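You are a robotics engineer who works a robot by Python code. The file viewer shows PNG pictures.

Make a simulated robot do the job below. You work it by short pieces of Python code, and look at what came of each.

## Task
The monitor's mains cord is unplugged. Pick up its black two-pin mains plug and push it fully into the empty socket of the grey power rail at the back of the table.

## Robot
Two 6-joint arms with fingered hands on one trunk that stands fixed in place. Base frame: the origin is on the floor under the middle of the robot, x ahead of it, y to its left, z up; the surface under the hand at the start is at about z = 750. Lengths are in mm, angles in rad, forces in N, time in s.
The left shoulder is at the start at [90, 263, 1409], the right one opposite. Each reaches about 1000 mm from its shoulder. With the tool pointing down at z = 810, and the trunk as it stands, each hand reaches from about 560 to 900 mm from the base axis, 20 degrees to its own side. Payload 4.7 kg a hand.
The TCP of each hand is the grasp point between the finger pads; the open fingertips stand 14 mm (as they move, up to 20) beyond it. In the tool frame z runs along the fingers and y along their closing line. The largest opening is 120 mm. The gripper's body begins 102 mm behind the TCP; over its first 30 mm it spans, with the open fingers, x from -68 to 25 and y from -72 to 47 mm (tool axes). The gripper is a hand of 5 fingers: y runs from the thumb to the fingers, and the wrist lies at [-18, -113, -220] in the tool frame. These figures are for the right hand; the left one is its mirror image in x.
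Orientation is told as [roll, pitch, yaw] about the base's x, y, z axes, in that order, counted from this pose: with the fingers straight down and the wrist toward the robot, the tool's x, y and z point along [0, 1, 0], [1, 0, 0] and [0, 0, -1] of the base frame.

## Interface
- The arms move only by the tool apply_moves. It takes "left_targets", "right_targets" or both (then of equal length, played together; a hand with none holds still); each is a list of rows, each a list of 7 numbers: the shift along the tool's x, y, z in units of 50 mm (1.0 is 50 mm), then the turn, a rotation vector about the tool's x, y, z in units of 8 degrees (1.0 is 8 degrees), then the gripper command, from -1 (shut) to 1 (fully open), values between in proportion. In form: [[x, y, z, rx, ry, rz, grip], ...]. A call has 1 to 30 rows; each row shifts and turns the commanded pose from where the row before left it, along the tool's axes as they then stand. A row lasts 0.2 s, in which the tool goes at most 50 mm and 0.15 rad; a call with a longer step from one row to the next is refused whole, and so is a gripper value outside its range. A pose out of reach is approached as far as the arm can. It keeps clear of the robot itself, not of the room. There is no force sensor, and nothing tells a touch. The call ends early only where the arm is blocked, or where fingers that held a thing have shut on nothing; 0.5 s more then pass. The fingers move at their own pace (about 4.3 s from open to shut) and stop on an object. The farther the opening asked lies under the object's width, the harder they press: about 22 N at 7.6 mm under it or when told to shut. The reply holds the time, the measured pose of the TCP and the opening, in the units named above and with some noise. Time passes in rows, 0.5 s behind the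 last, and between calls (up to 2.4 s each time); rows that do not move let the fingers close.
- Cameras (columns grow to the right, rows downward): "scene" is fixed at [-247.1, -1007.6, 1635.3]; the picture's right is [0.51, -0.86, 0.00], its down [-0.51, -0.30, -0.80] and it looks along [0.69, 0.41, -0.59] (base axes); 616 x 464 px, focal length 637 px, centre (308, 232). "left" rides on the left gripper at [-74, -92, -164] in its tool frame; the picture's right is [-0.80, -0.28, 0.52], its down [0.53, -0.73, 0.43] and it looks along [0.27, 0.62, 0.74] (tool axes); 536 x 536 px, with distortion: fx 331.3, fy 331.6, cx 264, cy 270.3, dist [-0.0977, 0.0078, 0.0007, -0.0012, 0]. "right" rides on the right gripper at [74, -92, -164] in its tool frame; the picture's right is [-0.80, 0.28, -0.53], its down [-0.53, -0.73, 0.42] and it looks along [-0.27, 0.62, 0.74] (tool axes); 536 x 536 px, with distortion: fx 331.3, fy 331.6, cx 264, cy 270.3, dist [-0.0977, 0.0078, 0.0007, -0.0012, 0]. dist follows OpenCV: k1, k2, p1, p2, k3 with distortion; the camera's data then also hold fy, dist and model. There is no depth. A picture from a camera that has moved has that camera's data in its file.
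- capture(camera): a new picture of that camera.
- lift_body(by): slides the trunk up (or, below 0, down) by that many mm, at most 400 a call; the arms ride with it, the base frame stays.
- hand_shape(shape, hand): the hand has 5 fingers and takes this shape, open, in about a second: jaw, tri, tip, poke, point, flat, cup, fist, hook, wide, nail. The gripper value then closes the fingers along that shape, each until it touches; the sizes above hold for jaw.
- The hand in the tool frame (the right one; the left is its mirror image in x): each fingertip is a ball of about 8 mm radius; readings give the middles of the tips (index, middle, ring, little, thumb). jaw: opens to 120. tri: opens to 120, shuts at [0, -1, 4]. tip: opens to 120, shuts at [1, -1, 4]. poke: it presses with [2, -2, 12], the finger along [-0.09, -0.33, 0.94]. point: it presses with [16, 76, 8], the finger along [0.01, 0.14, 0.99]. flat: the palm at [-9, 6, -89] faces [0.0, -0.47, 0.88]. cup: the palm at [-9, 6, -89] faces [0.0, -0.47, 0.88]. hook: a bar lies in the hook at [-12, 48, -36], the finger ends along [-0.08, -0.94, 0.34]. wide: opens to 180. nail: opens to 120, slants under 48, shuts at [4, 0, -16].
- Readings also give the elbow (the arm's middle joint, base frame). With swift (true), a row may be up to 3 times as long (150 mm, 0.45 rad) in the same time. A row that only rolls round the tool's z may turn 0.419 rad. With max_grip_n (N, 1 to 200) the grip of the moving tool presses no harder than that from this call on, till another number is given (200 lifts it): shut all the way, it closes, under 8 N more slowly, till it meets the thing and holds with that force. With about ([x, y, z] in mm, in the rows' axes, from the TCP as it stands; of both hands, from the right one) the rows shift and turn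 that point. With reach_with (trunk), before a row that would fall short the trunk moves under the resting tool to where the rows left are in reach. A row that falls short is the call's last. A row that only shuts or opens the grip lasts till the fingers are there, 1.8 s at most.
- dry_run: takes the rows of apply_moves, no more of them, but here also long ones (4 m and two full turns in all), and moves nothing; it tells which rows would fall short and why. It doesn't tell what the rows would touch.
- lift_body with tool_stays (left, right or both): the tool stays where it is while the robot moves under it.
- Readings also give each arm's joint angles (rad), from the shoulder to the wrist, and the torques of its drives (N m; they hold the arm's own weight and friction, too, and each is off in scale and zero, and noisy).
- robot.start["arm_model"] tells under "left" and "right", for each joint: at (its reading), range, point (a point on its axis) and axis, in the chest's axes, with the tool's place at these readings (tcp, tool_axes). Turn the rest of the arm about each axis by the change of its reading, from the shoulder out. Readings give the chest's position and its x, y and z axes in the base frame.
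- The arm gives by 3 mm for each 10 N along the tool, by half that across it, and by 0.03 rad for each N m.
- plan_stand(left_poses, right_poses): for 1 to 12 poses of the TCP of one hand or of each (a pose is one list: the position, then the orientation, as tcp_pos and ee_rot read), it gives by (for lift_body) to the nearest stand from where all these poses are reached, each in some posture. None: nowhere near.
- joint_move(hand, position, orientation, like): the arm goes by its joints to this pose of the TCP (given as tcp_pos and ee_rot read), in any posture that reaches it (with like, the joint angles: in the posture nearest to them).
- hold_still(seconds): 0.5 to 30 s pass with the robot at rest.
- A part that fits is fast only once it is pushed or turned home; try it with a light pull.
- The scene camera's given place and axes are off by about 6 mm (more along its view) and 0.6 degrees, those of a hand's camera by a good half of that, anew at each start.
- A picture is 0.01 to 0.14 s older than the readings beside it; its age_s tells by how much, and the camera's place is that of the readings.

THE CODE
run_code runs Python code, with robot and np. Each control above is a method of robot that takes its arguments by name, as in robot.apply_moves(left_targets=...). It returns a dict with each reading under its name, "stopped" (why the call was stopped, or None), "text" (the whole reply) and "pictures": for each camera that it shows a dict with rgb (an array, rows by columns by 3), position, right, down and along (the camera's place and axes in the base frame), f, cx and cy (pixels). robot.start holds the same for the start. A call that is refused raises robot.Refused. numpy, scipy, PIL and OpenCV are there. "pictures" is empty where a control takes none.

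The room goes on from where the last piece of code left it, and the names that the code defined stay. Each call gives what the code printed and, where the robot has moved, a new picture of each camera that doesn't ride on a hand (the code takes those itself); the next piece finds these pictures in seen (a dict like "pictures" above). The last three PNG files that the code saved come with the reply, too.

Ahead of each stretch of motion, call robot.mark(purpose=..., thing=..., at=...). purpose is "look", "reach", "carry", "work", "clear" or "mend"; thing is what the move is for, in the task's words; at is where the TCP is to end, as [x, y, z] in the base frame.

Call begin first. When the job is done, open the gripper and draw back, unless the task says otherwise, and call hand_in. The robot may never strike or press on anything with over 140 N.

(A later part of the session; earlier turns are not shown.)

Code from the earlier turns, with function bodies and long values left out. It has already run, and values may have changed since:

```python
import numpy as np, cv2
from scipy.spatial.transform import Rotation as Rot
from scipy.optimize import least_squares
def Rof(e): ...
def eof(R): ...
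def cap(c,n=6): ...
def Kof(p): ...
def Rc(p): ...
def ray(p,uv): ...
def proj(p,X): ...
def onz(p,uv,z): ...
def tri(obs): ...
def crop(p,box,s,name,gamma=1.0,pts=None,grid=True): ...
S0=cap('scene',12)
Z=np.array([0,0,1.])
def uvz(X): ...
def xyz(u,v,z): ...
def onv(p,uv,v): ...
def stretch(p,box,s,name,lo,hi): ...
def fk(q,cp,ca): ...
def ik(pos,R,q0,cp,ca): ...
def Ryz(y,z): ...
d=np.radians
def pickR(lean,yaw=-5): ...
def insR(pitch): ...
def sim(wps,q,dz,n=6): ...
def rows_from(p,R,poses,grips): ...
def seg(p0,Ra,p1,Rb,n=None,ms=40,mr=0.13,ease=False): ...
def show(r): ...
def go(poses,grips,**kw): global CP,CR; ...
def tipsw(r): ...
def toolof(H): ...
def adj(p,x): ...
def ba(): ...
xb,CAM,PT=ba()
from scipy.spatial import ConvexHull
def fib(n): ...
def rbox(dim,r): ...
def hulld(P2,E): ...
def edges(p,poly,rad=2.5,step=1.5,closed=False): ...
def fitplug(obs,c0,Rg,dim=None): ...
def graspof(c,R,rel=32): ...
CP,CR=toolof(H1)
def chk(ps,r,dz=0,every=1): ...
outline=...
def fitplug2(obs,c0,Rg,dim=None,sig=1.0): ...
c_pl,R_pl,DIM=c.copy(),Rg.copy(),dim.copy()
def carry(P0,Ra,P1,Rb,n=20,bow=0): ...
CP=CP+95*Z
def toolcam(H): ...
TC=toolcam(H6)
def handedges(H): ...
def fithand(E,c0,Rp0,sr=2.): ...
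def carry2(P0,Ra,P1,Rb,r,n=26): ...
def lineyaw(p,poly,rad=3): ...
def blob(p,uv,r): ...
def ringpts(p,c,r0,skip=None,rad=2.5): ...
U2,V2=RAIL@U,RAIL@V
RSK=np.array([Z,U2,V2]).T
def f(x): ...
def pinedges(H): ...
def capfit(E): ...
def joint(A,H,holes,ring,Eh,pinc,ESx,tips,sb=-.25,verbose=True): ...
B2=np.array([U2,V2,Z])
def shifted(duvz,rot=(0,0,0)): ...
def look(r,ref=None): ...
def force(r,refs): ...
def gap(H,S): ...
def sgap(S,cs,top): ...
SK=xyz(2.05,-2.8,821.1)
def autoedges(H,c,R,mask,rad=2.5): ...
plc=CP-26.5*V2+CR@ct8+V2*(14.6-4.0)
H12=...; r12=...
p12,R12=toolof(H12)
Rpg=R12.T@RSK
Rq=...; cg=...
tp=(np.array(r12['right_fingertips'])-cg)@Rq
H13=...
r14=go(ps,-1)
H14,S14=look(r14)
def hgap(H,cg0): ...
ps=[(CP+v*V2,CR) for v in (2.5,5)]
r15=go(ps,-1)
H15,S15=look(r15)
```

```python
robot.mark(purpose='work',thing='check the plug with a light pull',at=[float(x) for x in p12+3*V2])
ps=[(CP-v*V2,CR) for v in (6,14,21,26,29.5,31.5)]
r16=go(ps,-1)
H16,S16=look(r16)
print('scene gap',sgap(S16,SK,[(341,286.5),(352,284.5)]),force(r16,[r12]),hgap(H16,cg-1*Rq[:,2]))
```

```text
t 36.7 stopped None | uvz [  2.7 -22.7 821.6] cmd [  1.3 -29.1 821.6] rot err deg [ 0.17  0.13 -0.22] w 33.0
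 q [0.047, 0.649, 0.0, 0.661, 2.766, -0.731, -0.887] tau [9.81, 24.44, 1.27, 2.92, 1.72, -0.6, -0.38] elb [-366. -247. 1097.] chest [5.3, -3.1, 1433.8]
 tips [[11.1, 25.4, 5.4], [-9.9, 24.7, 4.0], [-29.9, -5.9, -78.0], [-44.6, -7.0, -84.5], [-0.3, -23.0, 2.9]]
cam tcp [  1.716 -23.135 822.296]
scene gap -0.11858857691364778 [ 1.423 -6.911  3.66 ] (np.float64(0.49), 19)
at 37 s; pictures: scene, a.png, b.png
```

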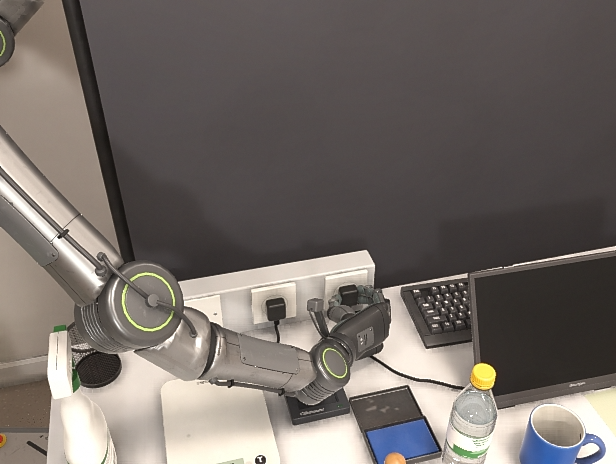

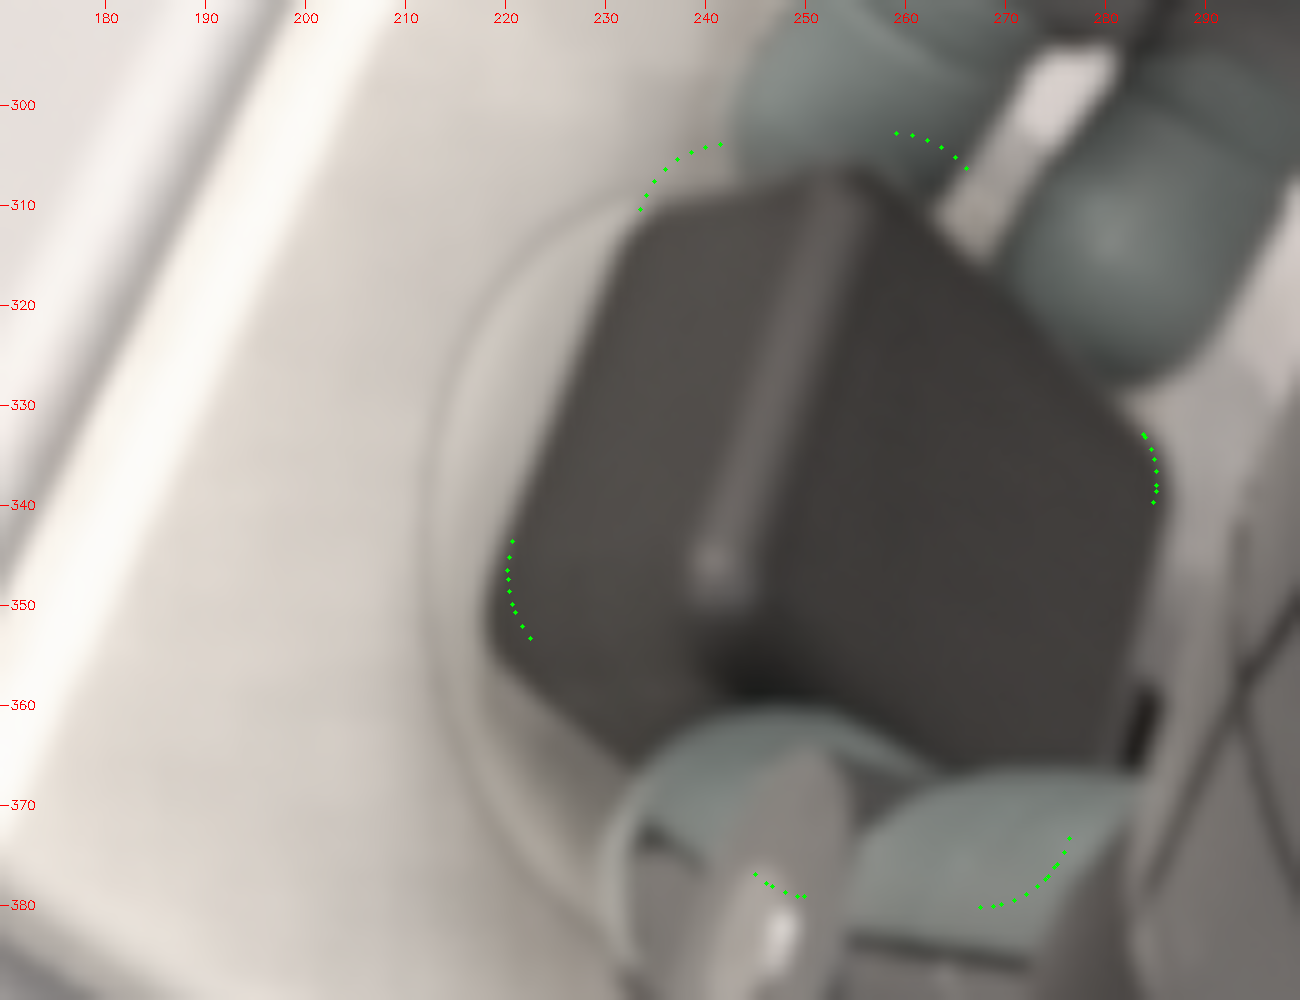

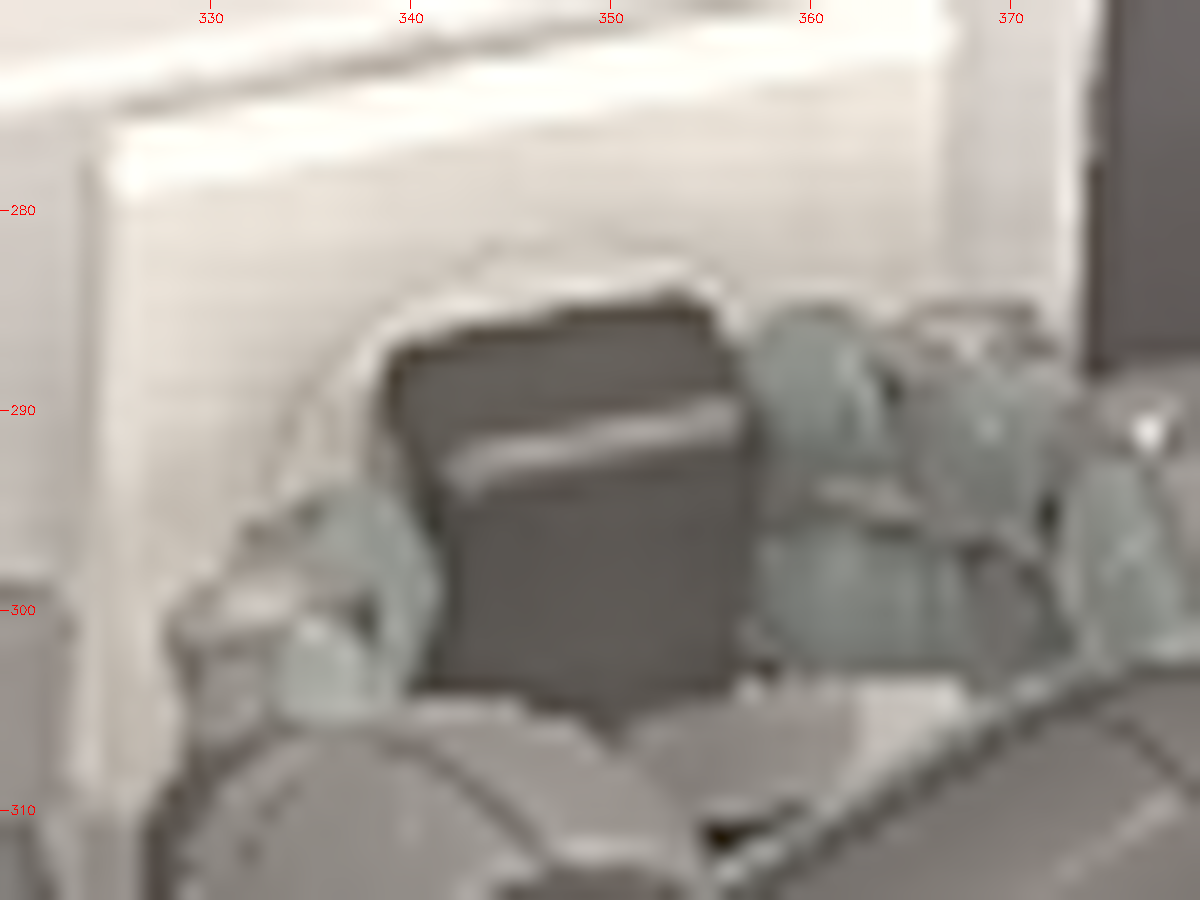

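```python
end=CP-85*V2+125*Z
ps=[(CP,CR)]+[(CP-85*V2*(1-(1-s)**1.5)+125*Z*s,CR) for s in (.04,.12,.24,.39,.55,.7,.83,.93,1.)]
ok=chk(ps,r12)
if ok:
    robot.mark(purpose='clear',thing='black two-pin mains plug',at=[float(x) for x in end])
    r17=go(ps,[-.15]+list(np.linspace(-.1,1,9)))
    print(r17['text'][-420:])
    H17=cap('right');S17=cap('scene',10)
    print('scene gap',sgap(S17,SK,[(341,286.5),(352,284.5)]))
    crop(H17,(0,0,536,536),2,'a.png',0.8)
    crop(S17,(230,200,490,420),5,'b.png',0.7)
    q=dict(S17);q['rgb']=np.abs(S17['rgb']-S0['rgb'])*3;crop(q,(0,0,616,464),2,'c.png')
```

```text
0 [  1. -29. 822.] [ 0.08  0.65  0.    0.59  2.76 -0.77 -0.89] 0.0 elb [-364. -239. 1098.] wr [-119. -238.  880.]
1 [  1. -34. 827.] [ 0.06  0.66  0.    0.63  2.76 -0.75 -0.88] 0.0 elb [-367. -247. 1100.] wr [-119. -243.  885.]
2 [  1. -44. 837.] [ 0.03  0.68  0.    0.69  2.76 -0.73 -0.85] 0.0 elb [-372. -263. 1103.] wr [-119. -253.  895.]
3 [  1. -58. 852.] [-0.02  0.71  0.    0.76  2.77 -0.7  -0.82] 0.0 elb [-378. -283. 1110.] wr [-119. -267.  910.]
4 [  1. -74. 870.] [-0.07  0.75  0.    0.84  2.78 -0.67 -0.78] 0.0 elb [-384. -306. 1120.] wr [-119. -283.  929.]
5 [  1. -88. 890.] [-0.12  0.79  0.    0.92  2.8  -0.65 -0.75] 0.0 elb [-389. -328. 1133.] wr [-119. -298.  949.]
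6 [   1. -100.  909.] [-0.16  0.83  0.    0.98  2.83 -0.62 -0.72] 0.0 elb [-393. -347. 1145.] wr [-119. -309.  968.]
7 [   1. -108.  925.] [-0.19  0.86  0.    1.04  2.85 -0.6  -0.71] 0.0 elb [-395. -362. 1157.] wr [-120. -317.  984.]
8 [   1. -113.  938.] [-0.22  0.88  0.    1.08  2.86 -0.58 -0.69] 0.5 elb [-396. -372. 1166.] wr [-119. -322.  997.]
9 [   1. -114.  947.] [-0.23  0.9   0.    1.11  2.86 -0.56 -0.67] 1.7 elb [-395. -378. 1172.] wr [-118. -323. 1007.]
at 37 s; pictures: none, as the robot has not moved
```

```python
ps=[(CP,CR)]+[(CP-85*V2*(1-(1-s)**1.5)+125*Z*s,Rot.from_rotvec(-U2*d(10)*s).as_matrix()@CR) for s in (.04,.12,.24,.39,.55,.7,.83,.93,1.)]
ok=chk(ps,r12,every=3)
if ok:
    robot.mark(purpose='clear',thing='black two-pin mains plug',at=[float(x) for x in end])
    r17=go(ps,[-.15]+list(np.linspace(-.1,1,9)))
    print(r17['text'][-420:])
    H17=cap('right');S17=cap('scene',10)
    crop(H17,(0,0,536,536),2,'a.png',0.8)
    crop(S17,(230,200,490,420),5,'b.png',0.7)
    q=dict(S17);q['rgb']=np.abs(S17['rgb']-S0['rgb'])*3;crop(q,(0,0,616,464),2,'c.png')
    print('scene gap',sgap(S17,SK,[(341,286.5),(352,284.5)]))
```

```text
0 [  1. -29. 822.] [ 0.08  0.65  0.    0.59  2.76 -0.77 -0.89] 0.0 elb [-364. -239. 1098.] wr [-119. -238.  880.]
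3 [  1. -58. 852.] [-0.04  0.72  0.    0.82  2.73 -0.64 -0.79] 0.0 elb [-382. -292. 1112.] wr [-119. -264.  919.]
6 [   1. -100.  909.] [-0.2   0.86  0.    1.1   2.67 -0.48 -0.62] 0.0 elb [-396. -363. 1157.] wr [-119. -301.  993.]
9 [   1. -114.  947.] [-0.28  0.95  0.    1.25  2.62 -0.38 -0.49] 0.0 elb [-397. -397. 1193.] wr [-119. -310. 1041.]
t 40.4 stopped None | uvz [  -0.4 -110.4  949.4] cmd [   0.6 -114.1  946.6] rot err deg [-0.2   0.05 -0.03] w 116.9
 q [-0.302, 0.962, 0.0, 1.299, 2.628, -0.349, -0.492] tau [5.51, 22.84, 0.77, 2.99, 0.44, -0.16, -0.51] elb [-399. -403. 1198.] chest [4.4, -5.4, 1434.3]
 tips [[11.3, 66.1, 5.8], [-9.7, 67.9, 4.6], [-29.5, -7.6, -66.0], [-43.6, -9.9, -74.3], [0.0, -69.4, 2.3]]
4.3], [0.0, -69.4, 2.3]]
right_joint angles: [-0.302, 0.962, 0.0, 1.299, 2.628, -0.349, -0.492]
right_joint torques: [5.51, 22.84, 0.77, 2.99, 0.44, -0.16, -0.51]
right_elbow: [-5.2, -616.8, 1198.5]
right joints allow a turn about the tool's z of: [0.0, -0.175]
trunk travel left (down, up): [-911.0, 29.0]
chest position: [4.4, -5.4, 1434.3]
chest axes: [[1.0, 0.0, -0.0031], [0.0, 1.0, 0.0032], [0.0031, -0.0032, 1.0]]
scene gap -0.7477408533629978
at 40 s; pictures: scene, a.png, b.png, c.png
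```

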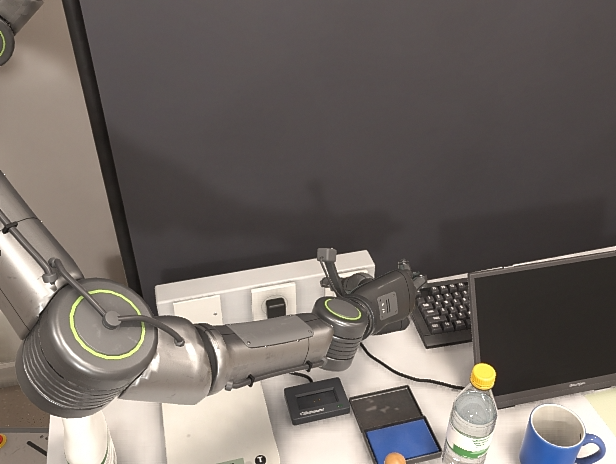

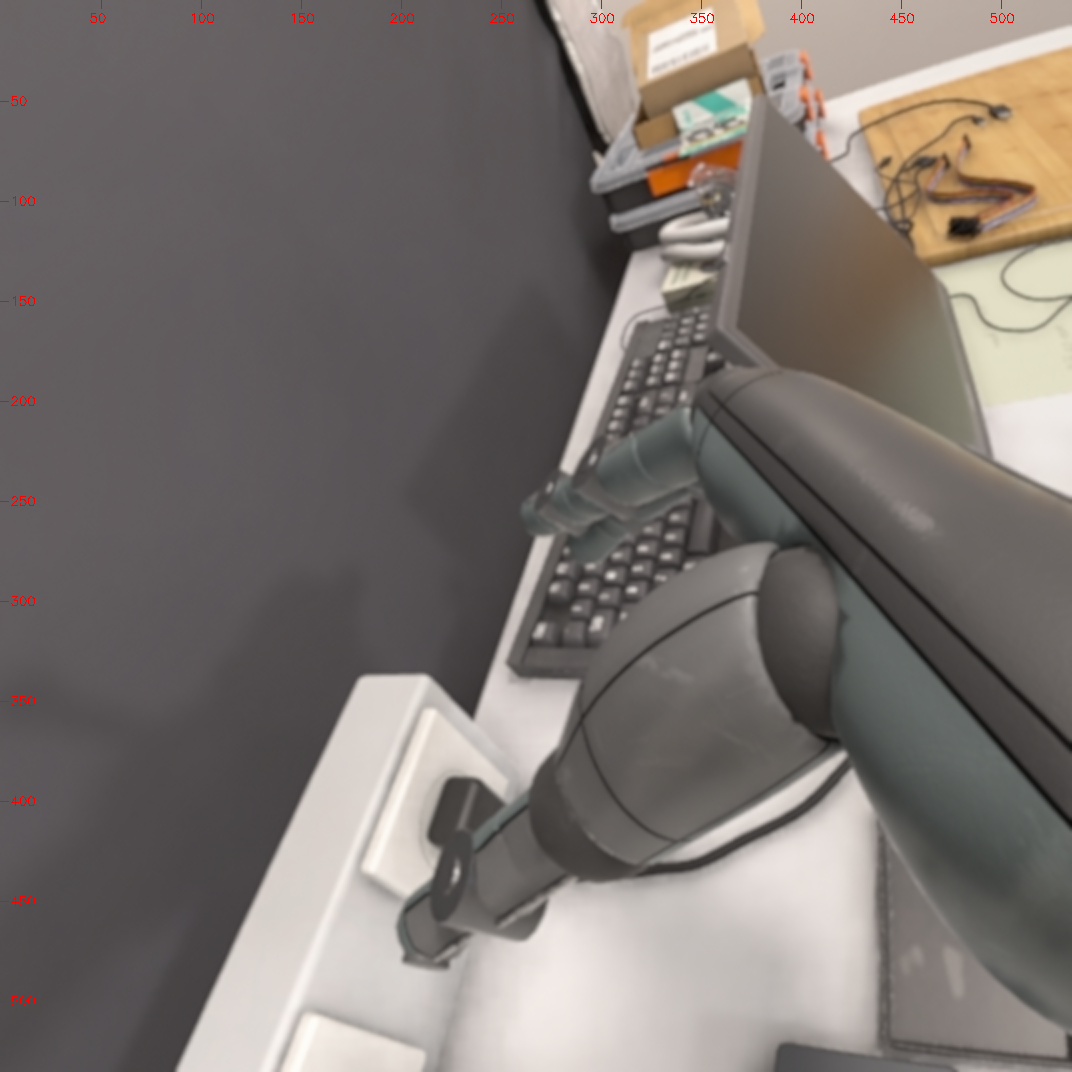

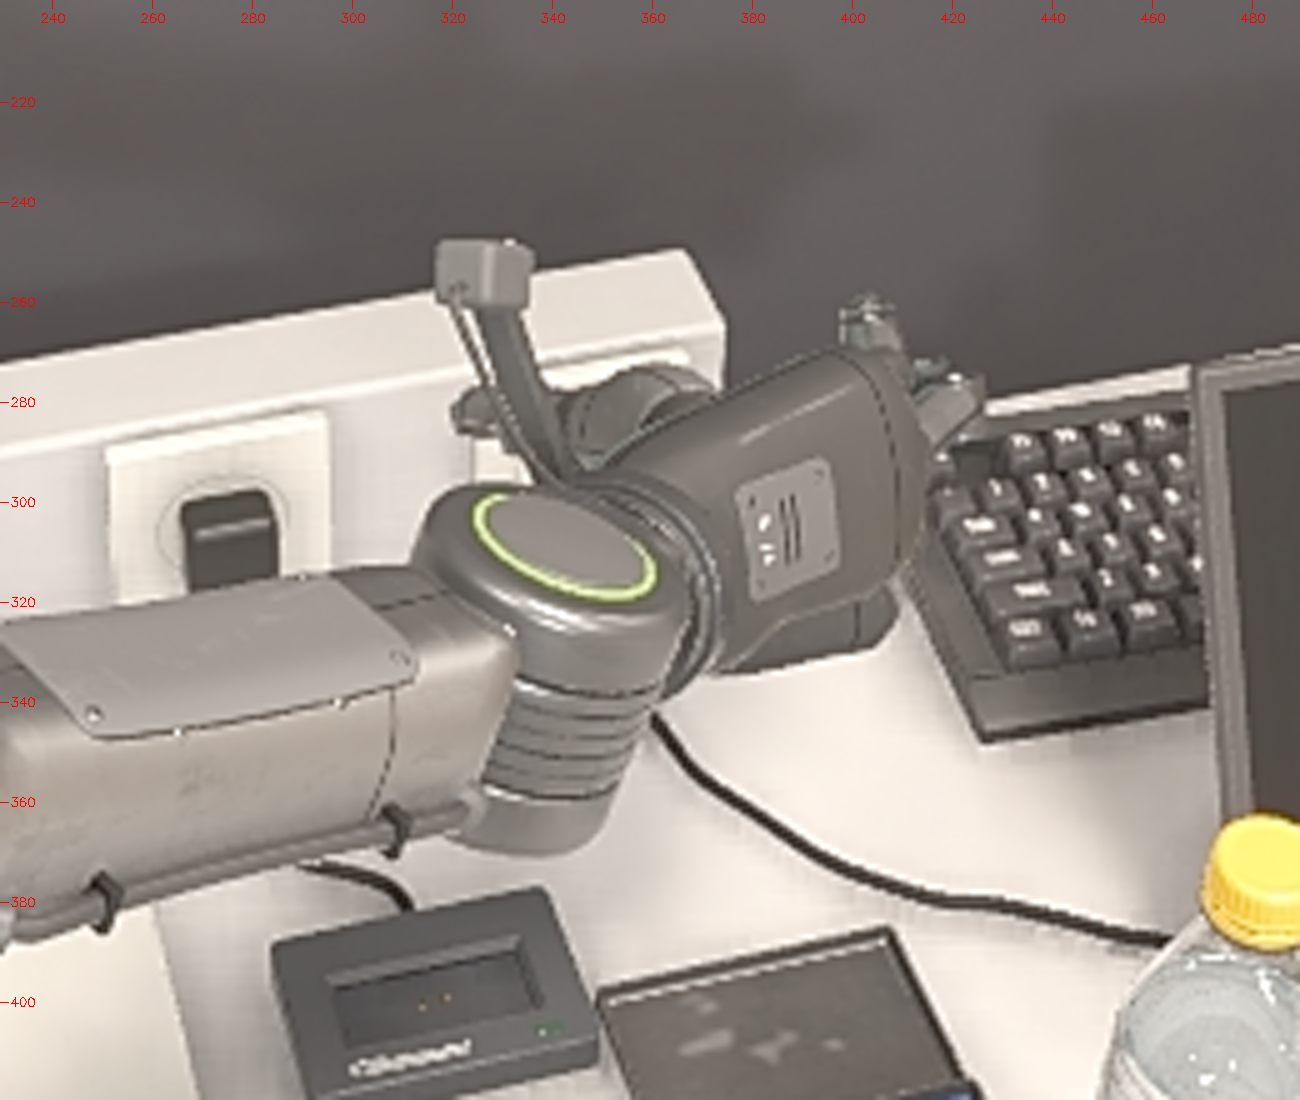

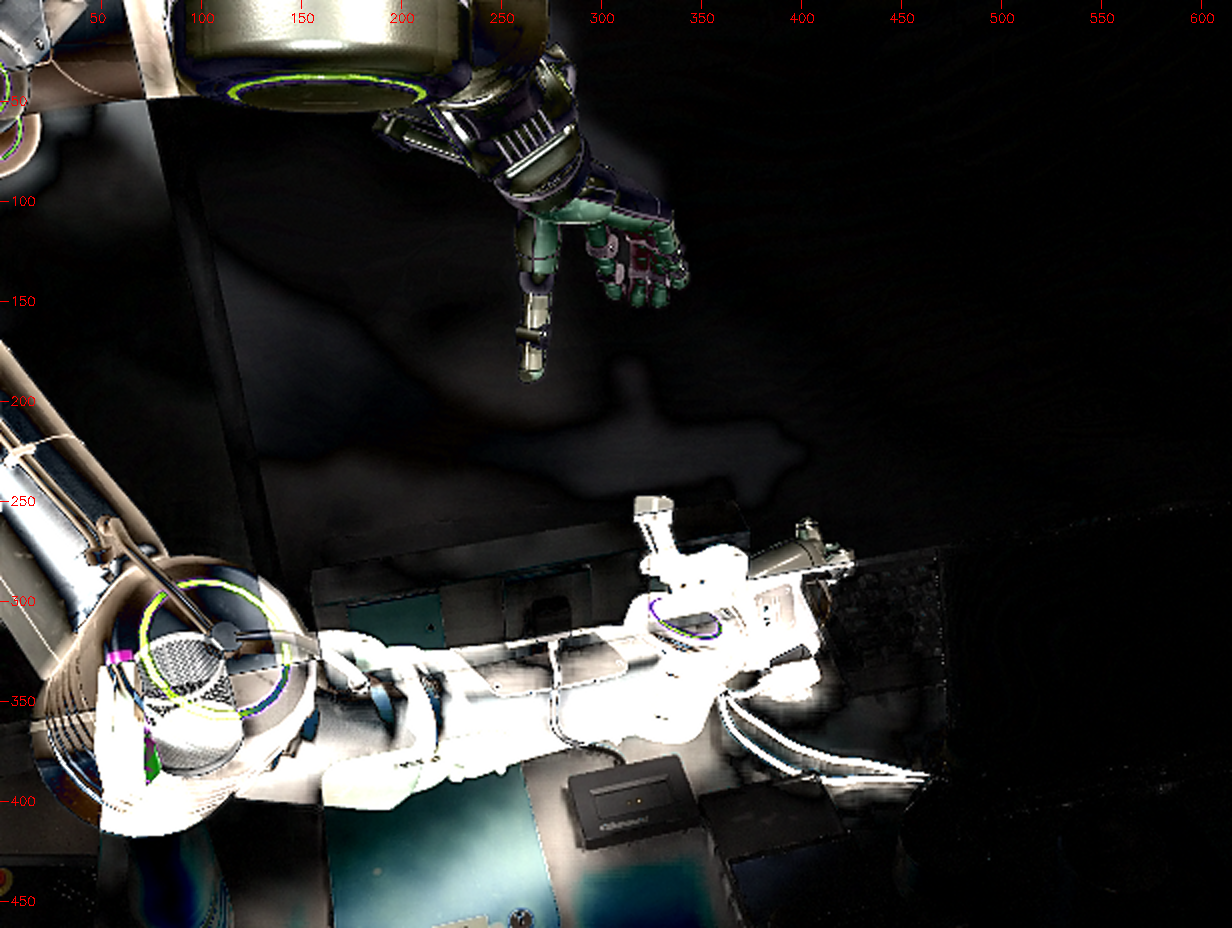

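```python
A17=adj(H17,xb[6:12])
E=edges(H17,[(216,421.5),(213.3,418),(214,413),(222,392),(226,388.5),(238,389),(249,399.5)],rad=2.5,step=1)
Bx=rbox(DIM[:3],DIM[3])@RSK.T+SK-V2*DIM[2]/2
o=least_squares(lambda x:np.r_[hulld(proj(A17,Bx+x),E)/.4,x/3],[.5,.5,.5],loss='soft_l1').x
P2=proj(A17,Bx+o);Q=ringpts(A17,SK+o,24.4,lambda q:hulld(P2,q[None])[0]<2.5 or q[0]>222 or q[1]>428,rad=2.2)
D=np.array([ray(A17,q) for q in Q])
def f(x):
    c=SK+o+x[0]*V2;X=A17['position']+D*(((c-A17['position'])@V2)/(D@V2))[:,None];return (np.linalg.norm(X-c,axis=1)-24.42)/.3
print('offset',B2@o,'gap',least_squares(f,[.3],loss='soft_l1').x,len(Q))
ring=np.array([SK+o+24.4*(U2*np.cos(a)+Z*np.sin(a)) for a in np.linspace(0,6.28,20)])
crop(H17,(175,350,275,455),10,'a.png',1.6,pts=np.r_[P2[ConvexHull(P2).vertices],proj(A17,ring)])
```

```text
offset [ 0.655  0.714 -3.3  ] gap [0.433] 20
at 40 s; pictures: a.png
```

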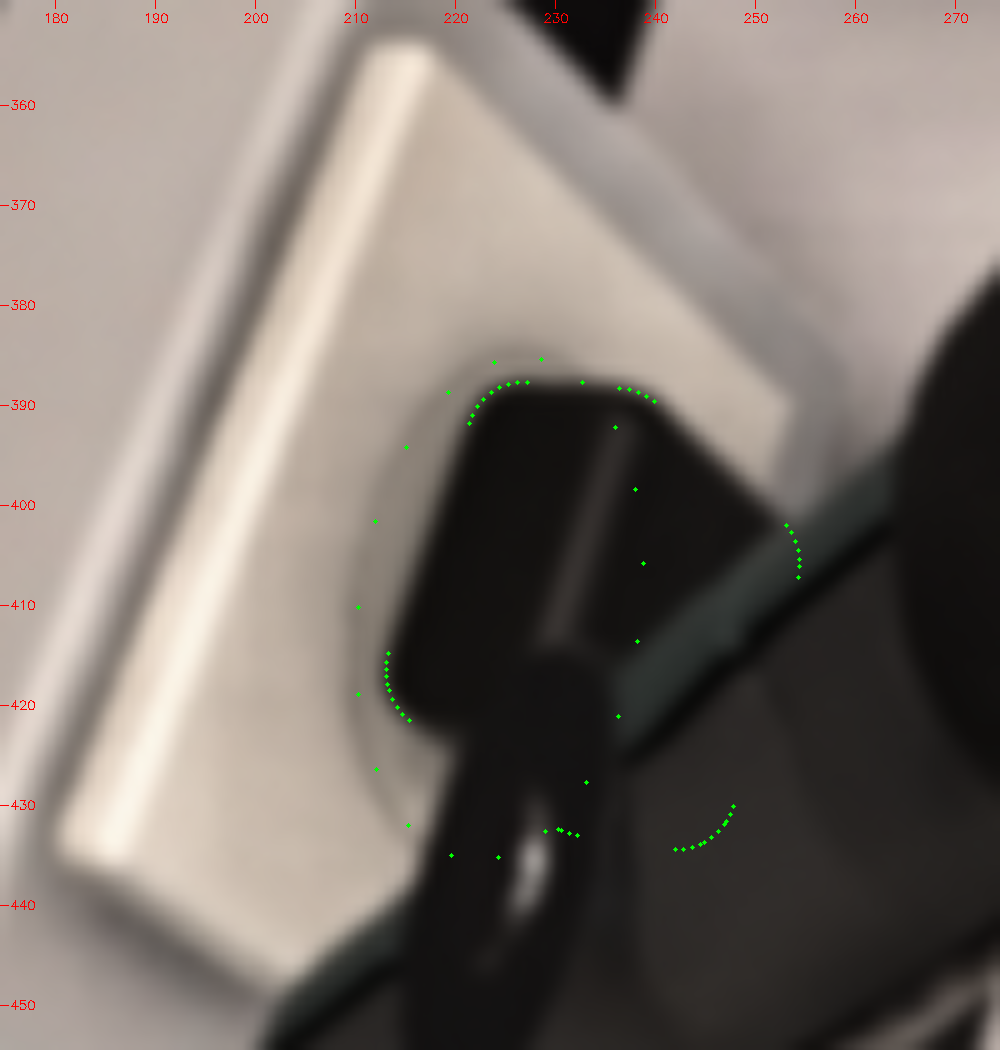

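Request:
hand_in()

```text
Handed in.
```

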